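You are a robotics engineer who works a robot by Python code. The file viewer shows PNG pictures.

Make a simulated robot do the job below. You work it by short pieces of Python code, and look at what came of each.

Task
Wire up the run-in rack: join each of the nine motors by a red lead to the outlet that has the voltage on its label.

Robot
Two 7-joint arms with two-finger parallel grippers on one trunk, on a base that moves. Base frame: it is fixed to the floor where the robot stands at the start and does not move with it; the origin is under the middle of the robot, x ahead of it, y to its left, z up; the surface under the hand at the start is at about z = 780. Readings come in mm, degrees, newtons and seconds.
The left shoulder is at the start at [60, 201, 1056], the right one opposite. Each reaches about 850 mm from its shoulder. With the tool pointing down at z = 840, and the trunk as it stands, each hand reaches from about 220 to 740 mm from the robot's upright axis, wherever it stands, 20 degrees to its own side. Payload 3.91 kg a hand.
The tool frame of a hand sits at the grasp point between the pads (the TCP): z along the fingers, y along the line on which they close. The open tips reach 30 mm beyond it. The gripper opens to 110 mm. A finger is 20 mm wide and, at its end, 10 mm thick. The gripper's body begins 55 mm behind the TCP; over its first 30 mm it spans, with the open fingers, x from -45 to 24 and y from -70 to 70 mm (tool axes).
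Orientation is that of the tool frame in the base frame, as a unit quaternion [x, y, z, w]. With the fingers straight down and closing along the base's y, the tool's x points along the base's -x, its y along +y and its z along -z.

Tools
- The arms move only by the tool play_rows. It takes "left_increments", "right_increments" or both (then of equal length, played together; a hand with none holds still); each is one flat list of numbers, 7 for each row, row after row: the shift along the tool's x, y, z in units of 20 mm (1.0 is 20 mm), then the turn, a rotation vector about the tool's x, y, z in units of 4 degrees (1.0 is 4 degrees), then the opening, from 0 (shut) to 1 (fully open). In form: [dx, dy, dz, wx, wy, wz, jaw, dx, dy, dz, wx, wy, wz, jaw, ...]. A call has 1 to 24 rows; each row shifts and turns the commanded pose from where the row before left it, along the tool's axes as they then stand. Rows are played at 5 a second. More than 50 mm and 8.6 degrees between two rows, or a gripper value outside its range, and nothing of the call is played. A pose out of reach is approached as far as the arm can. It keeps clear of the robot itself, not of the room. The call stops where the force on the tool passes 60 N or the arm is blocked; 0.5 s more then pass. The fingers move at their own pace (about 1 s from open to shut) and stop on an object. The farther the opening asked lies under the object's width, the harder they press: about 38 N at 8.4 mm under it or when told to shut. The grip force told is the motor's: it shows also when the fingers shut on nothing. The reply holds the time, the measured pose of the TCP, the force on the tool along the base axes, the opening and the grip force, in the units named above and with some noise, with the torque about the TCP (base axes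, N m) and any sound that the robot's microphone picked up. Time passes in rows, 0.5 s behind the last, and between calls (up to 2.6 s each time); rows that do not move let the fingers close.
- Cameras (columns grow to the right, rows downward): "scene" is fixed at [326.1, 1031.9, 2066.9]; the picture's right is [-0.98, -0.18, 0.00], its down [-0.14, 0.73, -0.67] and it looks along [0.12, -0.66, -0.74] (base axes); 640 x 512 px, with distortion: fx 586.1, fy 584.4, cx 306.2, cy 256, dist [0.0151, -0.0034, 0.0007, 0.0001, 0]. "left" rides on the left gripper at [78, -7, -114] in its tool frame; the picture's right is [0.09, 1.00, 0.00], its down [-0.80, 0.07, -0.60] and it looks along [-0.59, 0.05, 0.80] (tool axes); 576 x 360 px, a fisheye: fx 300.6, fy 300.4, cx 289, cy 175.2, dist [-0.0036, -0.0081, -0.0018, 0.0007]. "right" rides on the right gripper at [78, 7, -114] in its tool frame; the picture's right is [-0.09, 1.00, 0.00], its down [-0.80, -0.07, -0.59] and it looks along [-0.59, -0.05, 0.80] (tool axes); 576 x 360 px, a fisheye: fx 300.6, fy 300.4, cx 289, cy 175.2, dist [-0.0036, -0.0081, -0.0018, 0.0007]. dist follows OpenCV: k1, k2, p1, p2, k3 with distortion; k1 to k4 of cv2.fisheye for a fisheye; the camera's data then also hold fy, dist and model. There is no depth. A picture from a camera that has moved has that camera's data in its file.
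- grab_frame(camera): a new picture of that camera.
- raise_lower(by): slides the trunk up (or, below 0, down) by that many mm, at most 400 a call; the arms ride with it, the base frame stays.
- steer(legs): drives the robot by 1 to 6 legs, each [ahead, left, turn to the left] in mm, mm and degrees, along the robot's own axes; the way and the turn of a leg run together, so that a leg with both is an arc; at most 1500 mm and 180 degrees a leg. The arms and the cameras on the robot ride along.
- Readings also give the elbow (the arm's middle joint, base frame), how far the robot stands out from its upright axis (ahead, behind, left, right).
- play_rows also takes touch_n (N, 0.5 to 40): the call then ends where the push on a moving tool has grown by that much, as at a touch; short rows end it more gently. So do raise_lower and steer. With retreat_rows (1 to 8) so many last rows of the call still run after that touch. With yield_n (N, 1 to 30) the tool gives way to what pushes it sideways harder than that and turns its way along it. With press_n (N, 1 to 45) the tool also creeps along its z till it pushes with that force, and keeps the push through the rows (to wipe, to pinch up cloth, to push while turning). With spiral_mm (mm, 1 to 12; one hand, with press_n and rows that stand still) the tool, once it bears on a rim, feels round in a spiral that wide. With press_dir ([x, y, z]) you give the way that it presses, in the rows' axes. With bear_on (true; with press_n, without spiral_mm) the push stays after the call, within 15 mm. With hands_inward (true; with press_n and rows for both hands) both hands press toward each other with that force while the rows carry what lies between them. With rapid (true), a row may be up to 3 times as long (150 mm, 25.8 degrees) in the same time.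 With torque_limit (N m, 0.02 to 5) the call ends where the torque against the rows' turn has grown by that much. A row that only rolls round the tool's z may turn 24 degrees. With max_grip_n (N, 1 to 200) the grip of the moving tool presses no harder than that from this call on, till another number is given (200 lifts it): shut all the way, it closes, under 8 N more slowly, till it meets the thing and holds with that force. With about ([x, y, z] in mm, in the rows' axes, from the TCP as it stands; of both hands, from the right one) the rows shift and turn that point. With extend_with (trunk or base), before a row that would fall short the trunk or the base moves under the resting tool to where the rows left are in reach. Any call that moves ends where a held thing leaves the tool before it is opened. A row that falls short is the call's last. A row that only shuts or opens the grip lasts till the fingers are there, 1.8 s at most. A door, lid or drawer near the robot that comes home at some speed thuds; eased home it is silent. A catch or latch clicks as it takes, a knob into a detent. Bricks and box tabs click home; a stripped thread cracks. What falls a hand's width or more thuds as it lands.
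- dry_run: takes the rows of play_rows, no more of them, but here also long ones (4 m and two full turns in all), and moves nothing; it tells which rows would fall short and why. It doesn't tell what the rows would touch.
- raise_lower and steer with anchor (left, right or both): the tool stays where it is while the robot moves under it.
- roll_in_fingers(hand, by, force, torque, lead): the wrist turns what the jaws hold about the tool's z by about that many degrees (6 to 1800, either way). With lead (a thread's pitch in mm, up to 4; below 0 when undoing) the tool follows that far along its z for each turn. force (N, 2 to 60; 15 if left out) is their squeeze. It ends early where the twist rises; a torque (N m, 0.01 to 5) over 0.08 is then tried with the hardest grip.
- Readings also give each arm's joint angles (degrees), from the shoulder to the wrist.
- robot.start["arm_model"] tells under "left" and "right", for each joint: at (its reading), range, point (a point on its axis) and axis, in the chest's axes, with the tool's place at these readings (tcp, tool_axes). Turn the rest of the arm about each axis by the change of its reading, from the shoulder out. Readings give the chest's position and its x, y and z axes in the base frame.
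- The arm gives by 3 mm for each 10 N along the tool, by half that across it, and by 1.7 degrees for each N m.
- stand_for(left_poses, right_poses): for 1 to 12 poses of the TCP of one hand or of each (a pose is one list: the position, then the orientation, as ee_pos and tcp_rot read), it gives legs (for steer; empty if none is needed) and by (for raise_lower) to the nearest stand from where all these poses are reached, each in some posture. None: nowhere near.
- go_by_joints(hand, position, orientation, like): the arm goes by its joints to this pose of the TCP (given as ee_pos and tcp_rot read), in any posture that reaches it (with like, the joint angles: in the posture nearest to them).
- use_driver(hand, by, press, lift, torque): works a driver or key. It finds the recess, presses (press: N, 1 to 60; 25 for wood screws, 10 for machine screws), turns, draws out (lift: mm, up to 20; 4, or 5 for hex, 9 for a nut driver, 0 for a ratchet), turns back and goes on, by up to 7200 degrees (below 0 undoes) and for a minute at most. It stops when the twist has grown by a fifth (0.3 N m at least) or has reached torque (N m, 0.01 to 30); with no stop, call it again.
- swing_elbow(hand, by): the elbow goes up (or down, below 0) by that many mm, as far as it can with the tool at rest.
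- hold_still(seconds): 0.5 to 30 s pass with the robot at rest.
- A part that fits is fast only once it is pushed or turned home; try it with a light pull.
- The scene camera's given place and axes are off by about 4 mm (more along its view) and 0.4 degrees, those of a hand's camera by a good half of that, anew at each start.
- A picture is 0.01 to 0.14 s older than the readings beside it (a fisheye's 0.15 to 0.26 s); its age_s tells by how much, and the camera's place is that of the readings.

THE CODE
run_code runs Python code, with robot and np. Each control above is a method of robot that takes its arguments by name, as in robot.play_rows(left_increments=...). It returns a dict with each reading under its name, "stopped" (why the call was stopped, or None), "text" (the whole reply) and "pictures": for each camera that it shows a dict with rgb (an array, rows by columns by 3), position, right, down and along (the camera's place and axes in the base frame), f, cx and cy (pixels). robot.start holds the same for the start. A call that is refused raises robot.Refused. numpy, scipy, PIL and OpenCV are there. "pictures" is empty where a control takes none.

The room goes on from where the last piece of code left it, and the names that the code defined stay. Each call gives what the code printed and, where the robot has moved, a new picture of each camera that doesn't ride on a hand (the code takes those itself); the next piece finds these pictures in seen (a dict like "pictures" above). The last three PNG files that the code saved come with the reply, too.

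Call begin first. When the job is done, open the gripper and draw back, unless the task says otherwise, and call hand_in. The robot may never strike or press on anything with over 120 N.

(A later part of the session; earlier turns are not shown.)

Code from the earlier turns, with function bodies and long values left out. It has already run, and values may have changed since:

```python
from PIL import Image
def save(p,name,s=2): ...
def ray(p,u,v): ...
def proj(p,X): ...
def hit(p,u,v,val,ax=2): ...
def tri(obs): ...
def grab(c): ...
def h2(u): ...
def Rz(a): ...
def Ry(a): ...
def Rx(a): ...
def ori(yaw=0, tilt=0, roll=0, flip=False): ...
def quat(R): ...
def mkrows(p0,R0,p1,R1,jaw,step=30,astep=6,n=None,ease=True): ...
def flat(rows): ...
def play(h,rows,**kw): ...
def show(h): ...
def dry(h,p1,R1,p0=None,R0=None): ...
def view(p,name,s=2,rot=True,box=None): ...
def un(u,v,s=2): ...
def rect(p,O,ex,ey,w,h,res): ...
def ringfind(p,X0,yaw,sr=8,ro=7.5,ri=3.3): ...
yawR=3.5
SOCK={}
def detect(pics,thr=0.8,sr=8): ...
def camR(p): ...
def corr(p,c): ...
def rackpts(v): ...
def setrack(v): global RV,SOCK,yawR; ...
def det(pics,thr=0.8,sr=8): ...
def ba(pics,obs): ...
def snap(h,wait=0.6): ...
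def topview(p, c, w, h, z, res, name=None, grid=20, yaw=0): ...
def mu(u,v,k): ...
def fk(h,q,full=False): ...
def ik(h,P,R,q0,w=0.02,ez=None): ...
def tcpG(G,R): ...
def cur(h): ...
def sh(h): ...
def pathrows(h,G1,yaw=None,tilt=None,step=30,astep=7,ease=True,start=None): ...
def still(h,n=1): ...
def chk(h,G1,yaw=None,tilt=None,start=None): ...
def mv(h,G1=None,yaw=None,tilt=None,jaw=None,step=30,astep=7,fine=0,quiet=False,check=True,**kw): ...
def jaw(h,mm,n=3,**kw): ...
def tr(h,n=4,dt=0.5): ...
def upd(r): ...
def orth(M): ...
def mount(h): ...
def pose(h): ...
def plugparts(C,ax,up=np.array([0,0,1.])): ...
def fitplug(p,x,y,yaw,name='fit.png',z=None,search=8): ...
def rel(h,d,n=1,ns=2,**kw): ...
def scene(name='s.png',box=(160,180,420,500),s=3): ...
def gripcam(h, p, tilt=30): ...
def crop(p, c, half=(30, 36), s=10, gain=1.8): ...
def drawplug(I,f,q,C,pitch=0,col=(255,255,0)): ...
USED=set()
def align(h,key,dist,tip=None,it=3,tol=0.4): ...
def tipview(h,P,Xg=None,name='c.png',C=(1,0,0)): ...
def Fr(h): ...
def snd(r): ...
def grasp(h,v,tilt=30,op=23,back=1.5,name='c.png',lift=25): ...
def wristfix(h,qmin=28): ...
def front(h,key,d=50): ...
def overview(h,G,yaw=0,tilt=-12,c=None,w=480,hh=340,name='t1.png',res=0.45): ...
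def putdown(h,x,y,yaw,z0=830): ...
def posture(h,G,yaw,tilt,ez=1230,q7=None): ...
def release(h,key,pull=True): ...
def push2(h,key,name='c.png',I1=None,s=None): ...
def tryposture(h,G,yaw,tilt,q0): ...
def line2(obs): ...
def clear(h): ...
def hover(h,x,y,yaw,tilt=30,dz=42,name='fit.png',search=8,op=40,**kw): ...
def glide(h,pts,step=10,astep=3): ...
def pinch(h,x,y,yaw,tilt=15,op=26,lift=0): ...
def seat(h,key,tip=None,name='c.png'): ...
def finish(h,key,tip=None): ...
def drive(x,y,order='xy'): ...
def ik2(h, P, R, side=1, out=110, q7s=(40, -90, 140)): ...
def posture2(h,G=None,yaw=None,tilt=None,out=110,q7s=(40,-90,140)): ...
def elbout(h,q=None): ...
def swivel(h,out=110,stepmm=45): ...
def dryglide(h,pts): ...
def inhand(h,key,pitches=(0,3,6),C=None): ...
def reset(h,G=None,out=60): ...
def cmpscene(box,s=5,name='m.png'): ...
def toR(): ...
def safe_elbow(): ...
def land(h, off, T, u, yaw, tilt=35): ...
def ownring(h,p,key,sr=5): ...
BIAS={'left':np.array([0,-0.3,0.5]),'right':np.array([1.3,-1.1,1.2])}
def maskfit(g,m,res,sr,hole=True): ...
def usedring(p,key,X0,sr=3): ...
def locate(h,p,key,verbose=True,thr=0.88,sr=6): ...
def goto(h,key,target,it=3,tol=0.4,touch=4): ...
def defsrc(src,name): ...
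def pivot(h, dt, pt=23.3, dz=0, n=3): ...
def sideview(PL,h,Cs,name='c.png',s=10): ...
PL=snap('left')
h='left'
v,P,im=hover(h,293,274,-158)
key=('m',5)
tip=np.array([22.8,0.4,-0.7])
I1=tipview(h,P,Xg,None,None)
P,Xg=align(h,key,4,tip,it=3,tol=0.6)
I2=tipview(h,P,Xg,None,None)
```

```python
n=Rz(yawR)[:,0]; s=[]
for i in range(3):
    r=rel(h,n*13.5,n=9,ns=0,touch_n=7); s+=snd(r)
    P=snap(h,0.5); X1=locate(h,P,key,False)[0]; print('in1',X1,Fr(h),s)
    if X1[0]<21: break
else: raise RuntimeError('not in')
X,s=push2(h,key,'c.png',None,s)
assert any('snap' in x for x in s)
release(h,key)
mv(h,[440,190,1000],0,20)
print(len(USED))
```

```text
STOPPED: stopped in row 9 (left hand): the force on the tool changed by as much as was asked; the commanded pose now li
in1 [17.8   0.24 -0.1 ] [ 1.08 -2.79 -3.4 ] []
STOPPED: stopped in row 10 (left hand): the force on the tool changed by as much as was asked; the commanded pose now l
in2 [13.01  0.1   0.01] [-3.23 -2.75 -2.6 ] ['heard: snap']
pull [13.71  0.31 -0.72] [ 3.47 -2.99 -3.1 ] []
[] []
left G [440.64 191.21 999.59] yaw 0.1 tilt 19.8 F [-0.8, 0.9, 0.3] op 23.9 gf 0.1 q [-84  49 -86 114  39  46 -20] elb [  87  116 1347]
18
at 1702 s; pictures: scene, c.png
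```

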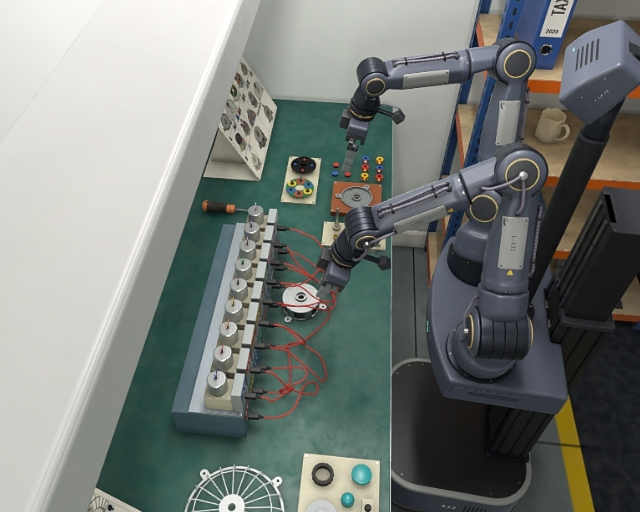

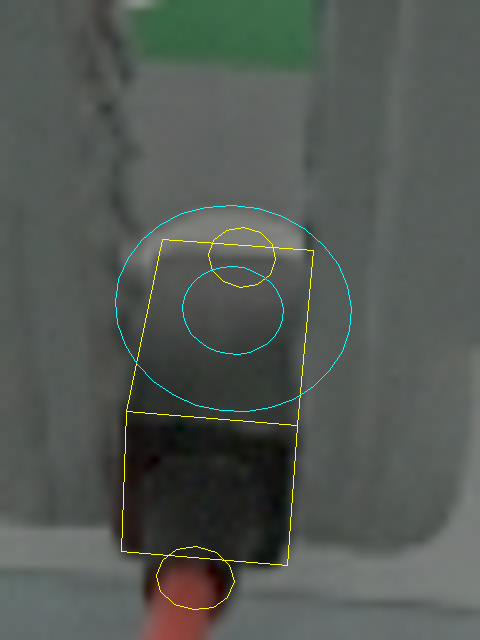

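```python
h='left'
mv(h,[440,340,990],yawR,28,jaw=110); PA=snap(h); view(PA,'a.png')
mv(h,[450,190,990],yawR,28); PB=snap(h); view(PB,'b.png')
mv(h,[400,480,1110],0,10,quiet=True)
mv('right',[460,20,990],yawR,28,jaw=110); PC=snap('right'); view(PC,'c.png')
```

```text
left G [440.68 340.42 989.48] yaw 4.4 tilt 27.7 F [0.4, -0.4, -0.4] op 110.0 gf 0.1 q [-74  32 -93 123  38  30 -40] elb [ 107  218 1385]
left G [449.42 189.35 989.15] yaw 4.5 tilt 28.2 F [-0.7, 0.7, -0.2] op 110.0 gf 0.0 q [-87  51 -86 119  46  34 -18] elb [  71  102 1345]
right G [462.29  19.34 989.09] yaw 4.4 tilt 27.8 F [0.4, -0.6, 0.2] op 110.1 gf 0.1 q [ -3  25  33 115 -64  48  71] elb [ 201 -220 1346]
at 1715 s; pictures: scene, a.png, b.png, c.png
```

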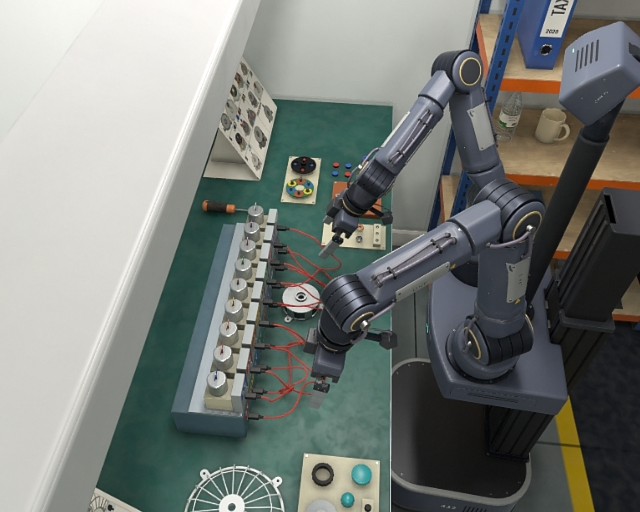

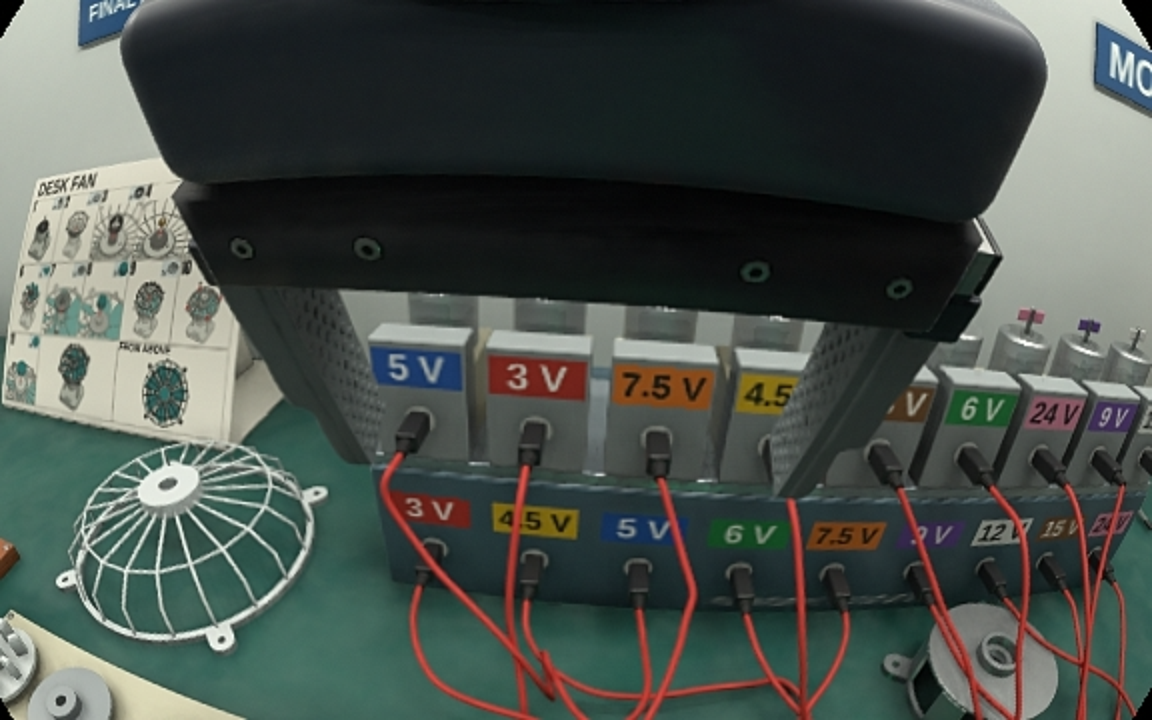

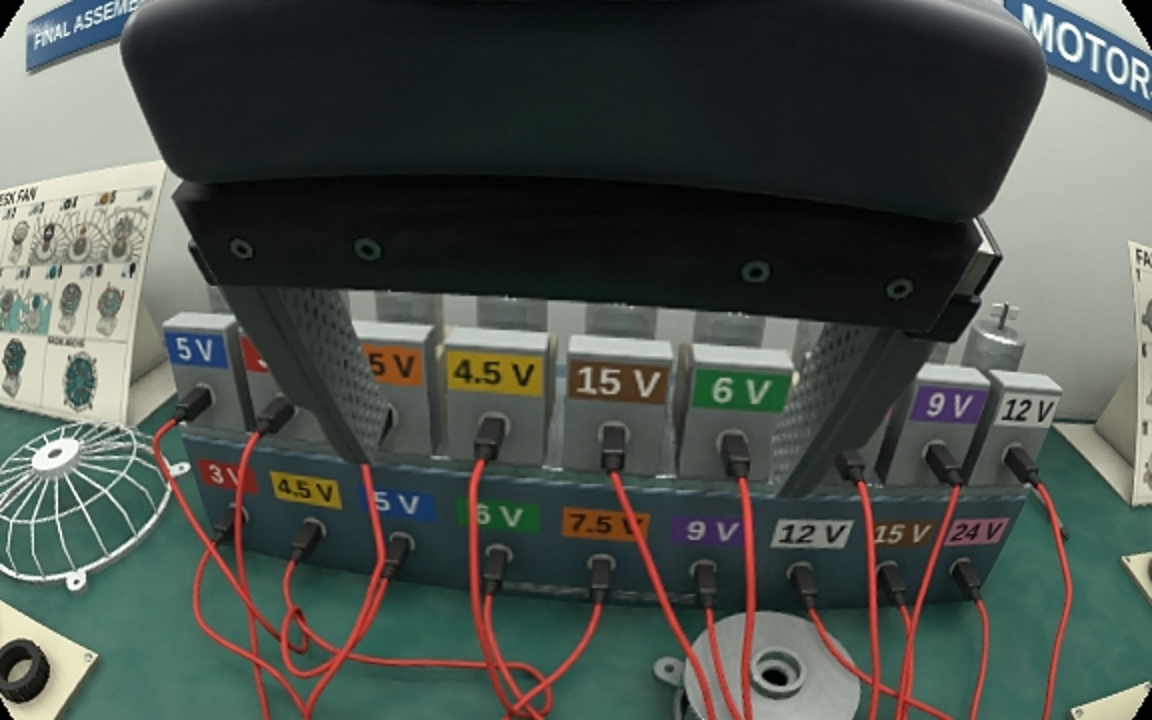

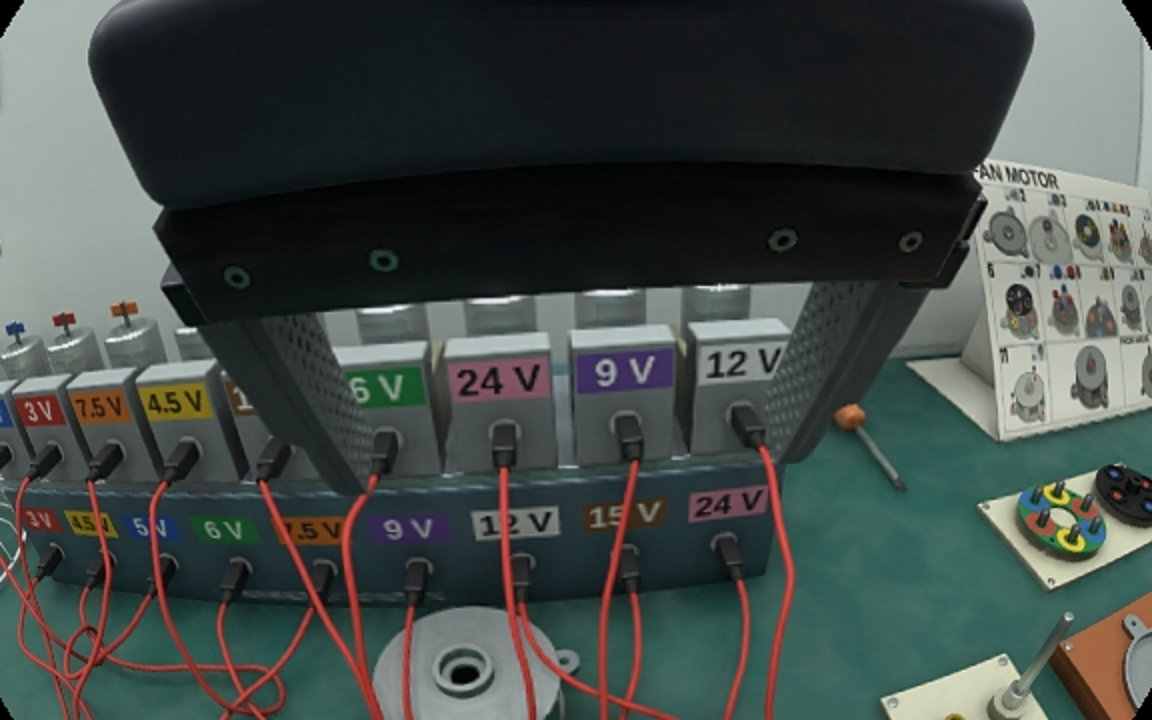

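```python
mv('right',[420,40,1060],0,5,quiet=True); PR=snap('right'); view(PR,'a.png')
mv('right',[400,-170,1110],0,10,quiet=True)
mv('left',[420,330,1060],0,5,quiet=True); PL=snap('left'); view(PL,'b.png')
mv('left',[470,400,1010],-80,20,quiet=True); PL2=snap('left'); view(PL2,'c.png',s=3,box=(150,0,576,230))
```

```text
Traceback (most recent call last):
  File "code159", line 2, in <module>
    mv('right',[420,40,1060],0,5,quiet=True); PR=snap('right'); view(PR,'a.png')
    ~~^^^^^^^^^^^^^^^^^^^^^^^^^^^^^^^^^^^^^^
  File "code17", line 31, in mv
    rows,G1,y1,t1=pathrows(h,G1,yaw,tilt,step,astep)
                  ~~~~~~~~^^^^^^^^^^^^^^^^^^^^^^^^^^
  File "code17", line 10, in pathrows
    G0,y0,t0=cur(h) if start is None else start
             ~~~^^^
  File "code17", line 4, in cur
    p,R=pose(h); y=R[:,1]; yaw=np.degrees(np.arctan2(-y[0],y[1])); yaw=YAW[h]+(yaw-YAW[h]+180)%360-180
    ^^^
ValueError: too many values to unpack (expected 2)
at 1715 s; pictures: none, as the robot has not moved
```

```python
picC=PC; PC={}
sh('right'); sh('left')
mv('right',[420,40,1060],0,5,quiet=True); pic1=snap('right'); view(pic1,'a.png')
mv('right',[400,-170,1110],0,10,quiet=True)
mv('left',[420,330,1060],0,5,quiet=True); pic2=snap('left'); view(pic2,'b.png')
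mv('left',[470,400,1010],-80,20,quiet=True); pic3=snap('left'); view(pic3,'c.png',s=3,box=(150,0,576,230))
```

```text
right G [462.1   19.35 989.62] yaw 4.4 tilt 27.9 F [-0.3, 0.9, 0.2] op 110.1 gf 0.0 q [ -3  25  33 115 -64  48  71] elb [ 199 -221 1346]
left G [ 400.08  479.15 1112.11] yaw -0.1 tilt 10.1 F [1.0, -0.4, 0.0] op 110.0 gf 0.1 q [ -61   23 -103   90   14   74  -42] elb [ 121  278 1387]
at 1728 s; pictures: scene, a.png, b.png, c.png
```

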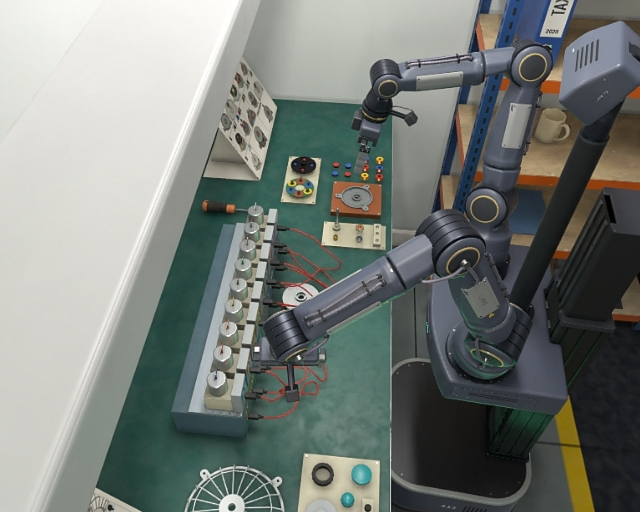

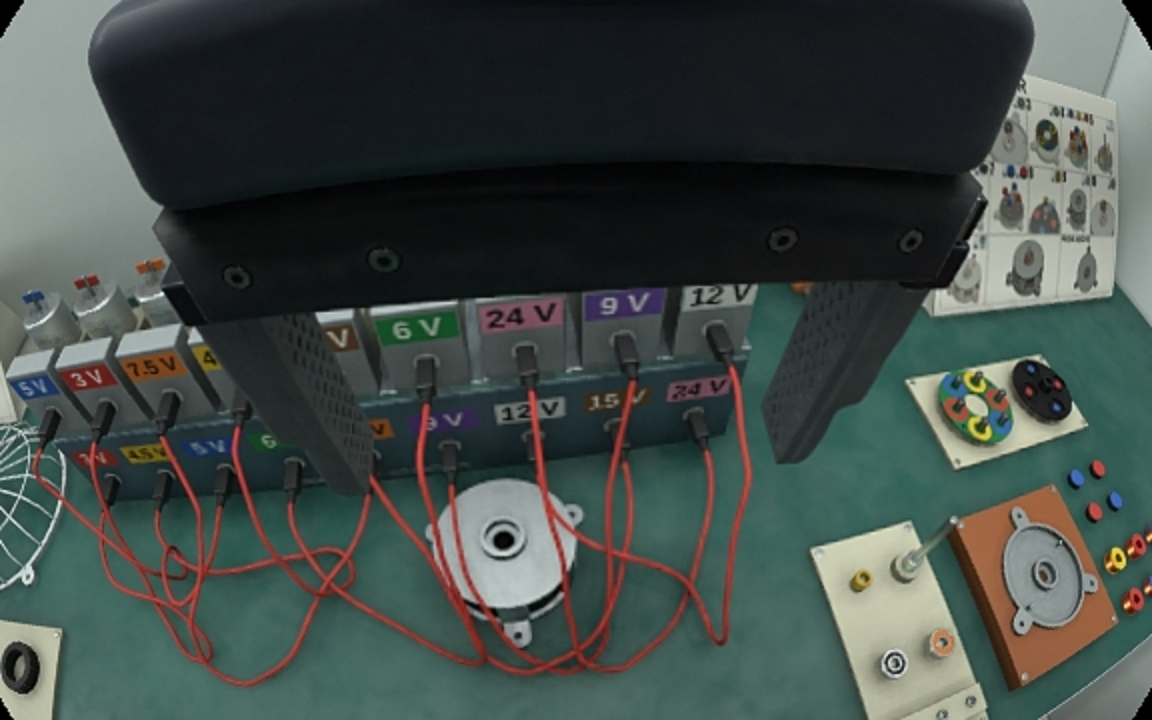

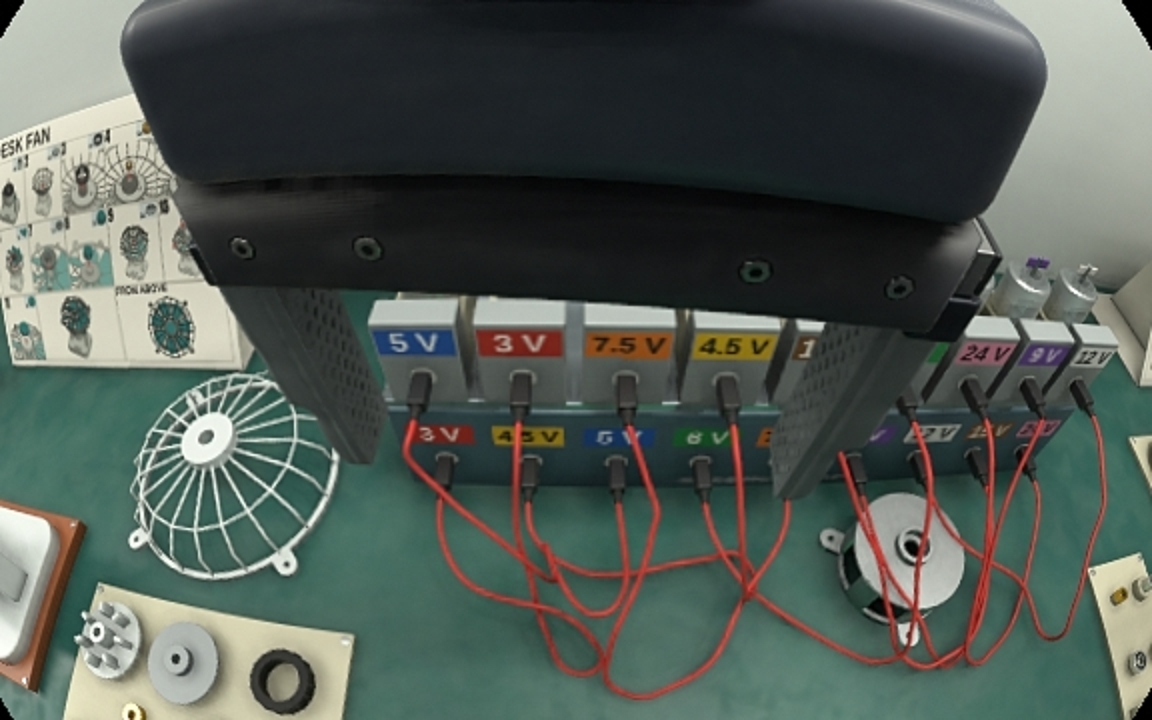

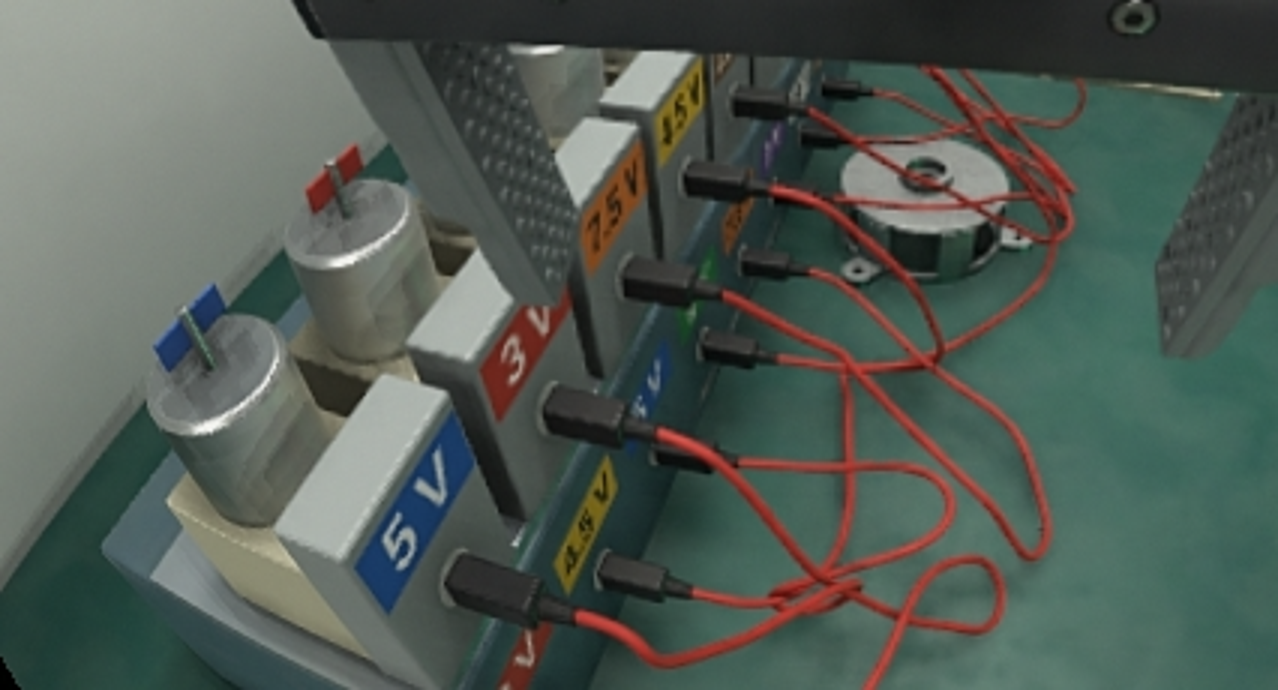

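```python
mv('left',[380,460,1120],0,10,quiet=True)
mv('right',[490,-20,1020],80,20,quiet=True); pic4=snap('right'); view(pic4,'a.png',s=3,box=(150,0,576,230))
mv('right',[330,-200,1130],0,10,jaw=110)
mv('left',[300,400,1130],0,10,jaw=110)
upd(robot.hold_still(seconds=3))
s0=robot.start['pictures']['scene']['rgb']; s1=grab('scene')['rgb']
box=(80,50,440,512)
A=Image.fromarray(s0).crop(box); B=Image.fromarray(s1).crop(box)
Image.fromarray(np.hstack([np.array(x.resize((x.width*2,x.height*2),Image.BICUBIC)) for x in (A,B)])).save('b.png')
```

```text
right G [ 329.15 -201.96 1131.02] yaw 0.1 tilt 9.9 F [0.3, -0.4, -0.6] op 110.1 gf 0.1 q [ 37 -18  33 106 -10  77  -5] elb [ -25 -175 1378]
left G [ 299.23  398.36 1129.75] yaw -0.2 tilt 10.0 F [0.3, -0.9, -0.8] op 110.0 gf 0.0 q [ -96   37 -138  107   18   80  -46] elb [  37  181 1378]
at 1743 s; pictures: scene, a.png, b.png
```

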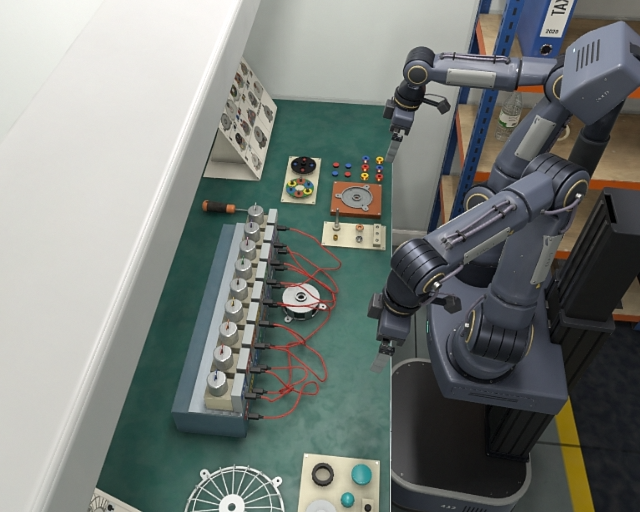

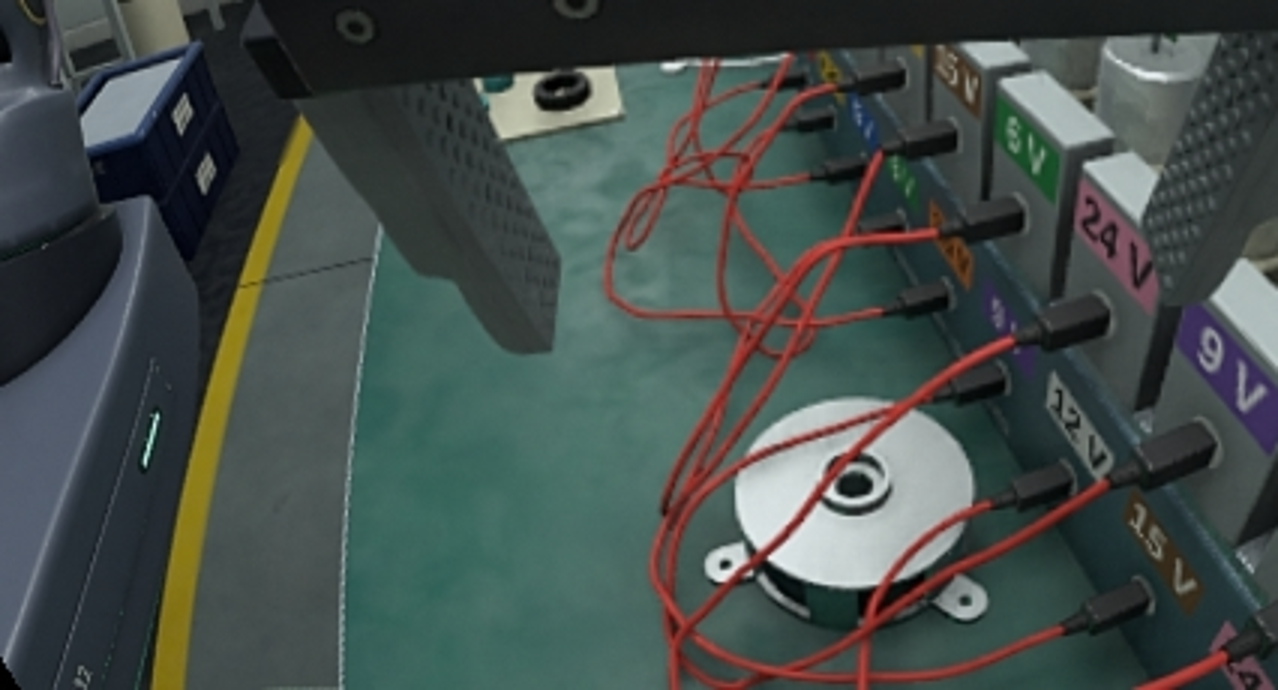

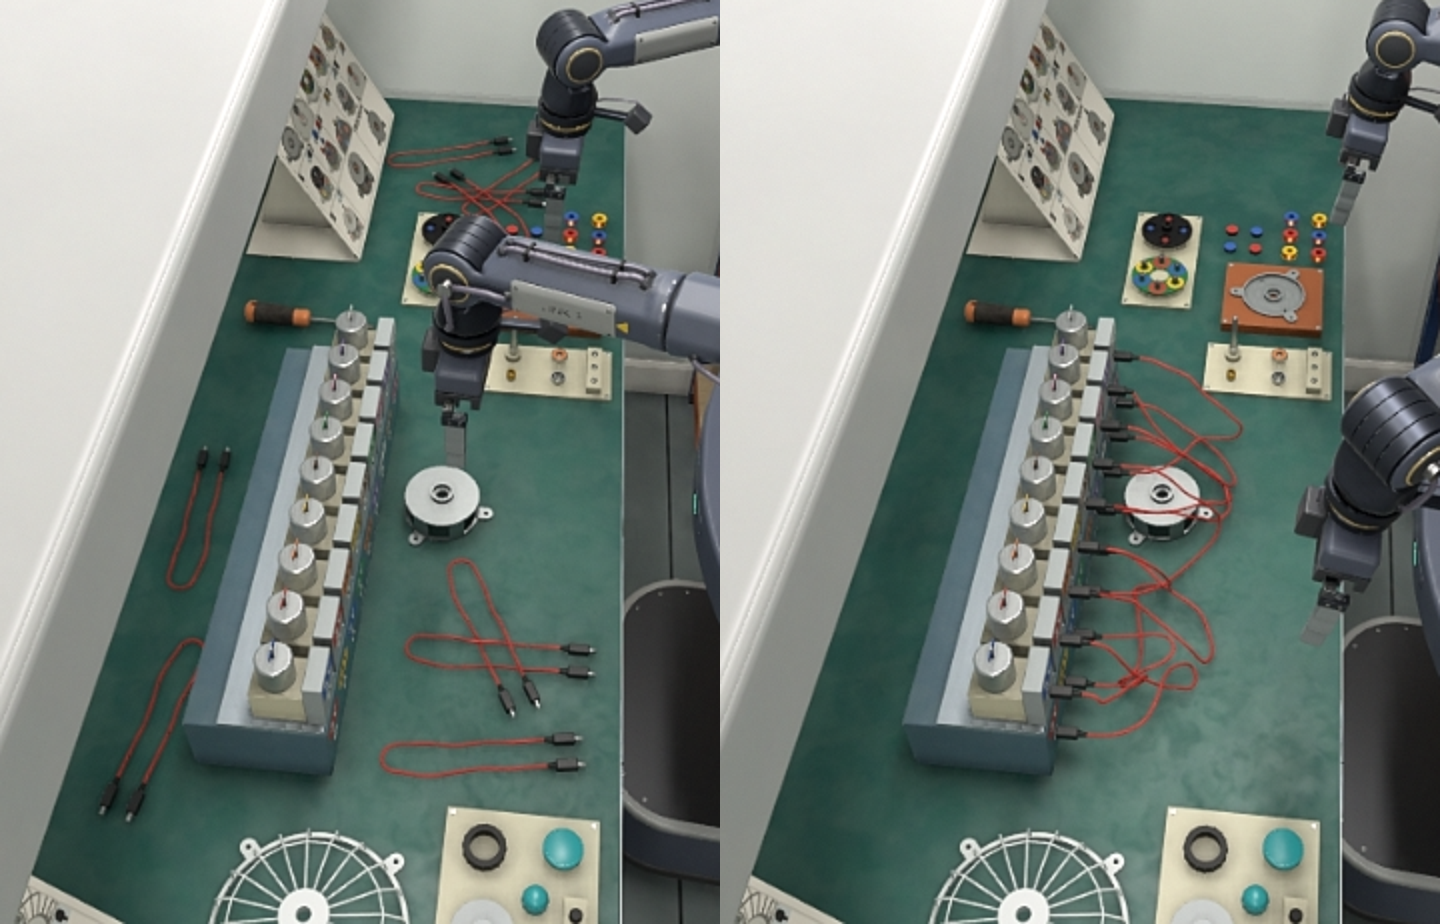

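Request:
hand_in()

```text
Handed in.
```

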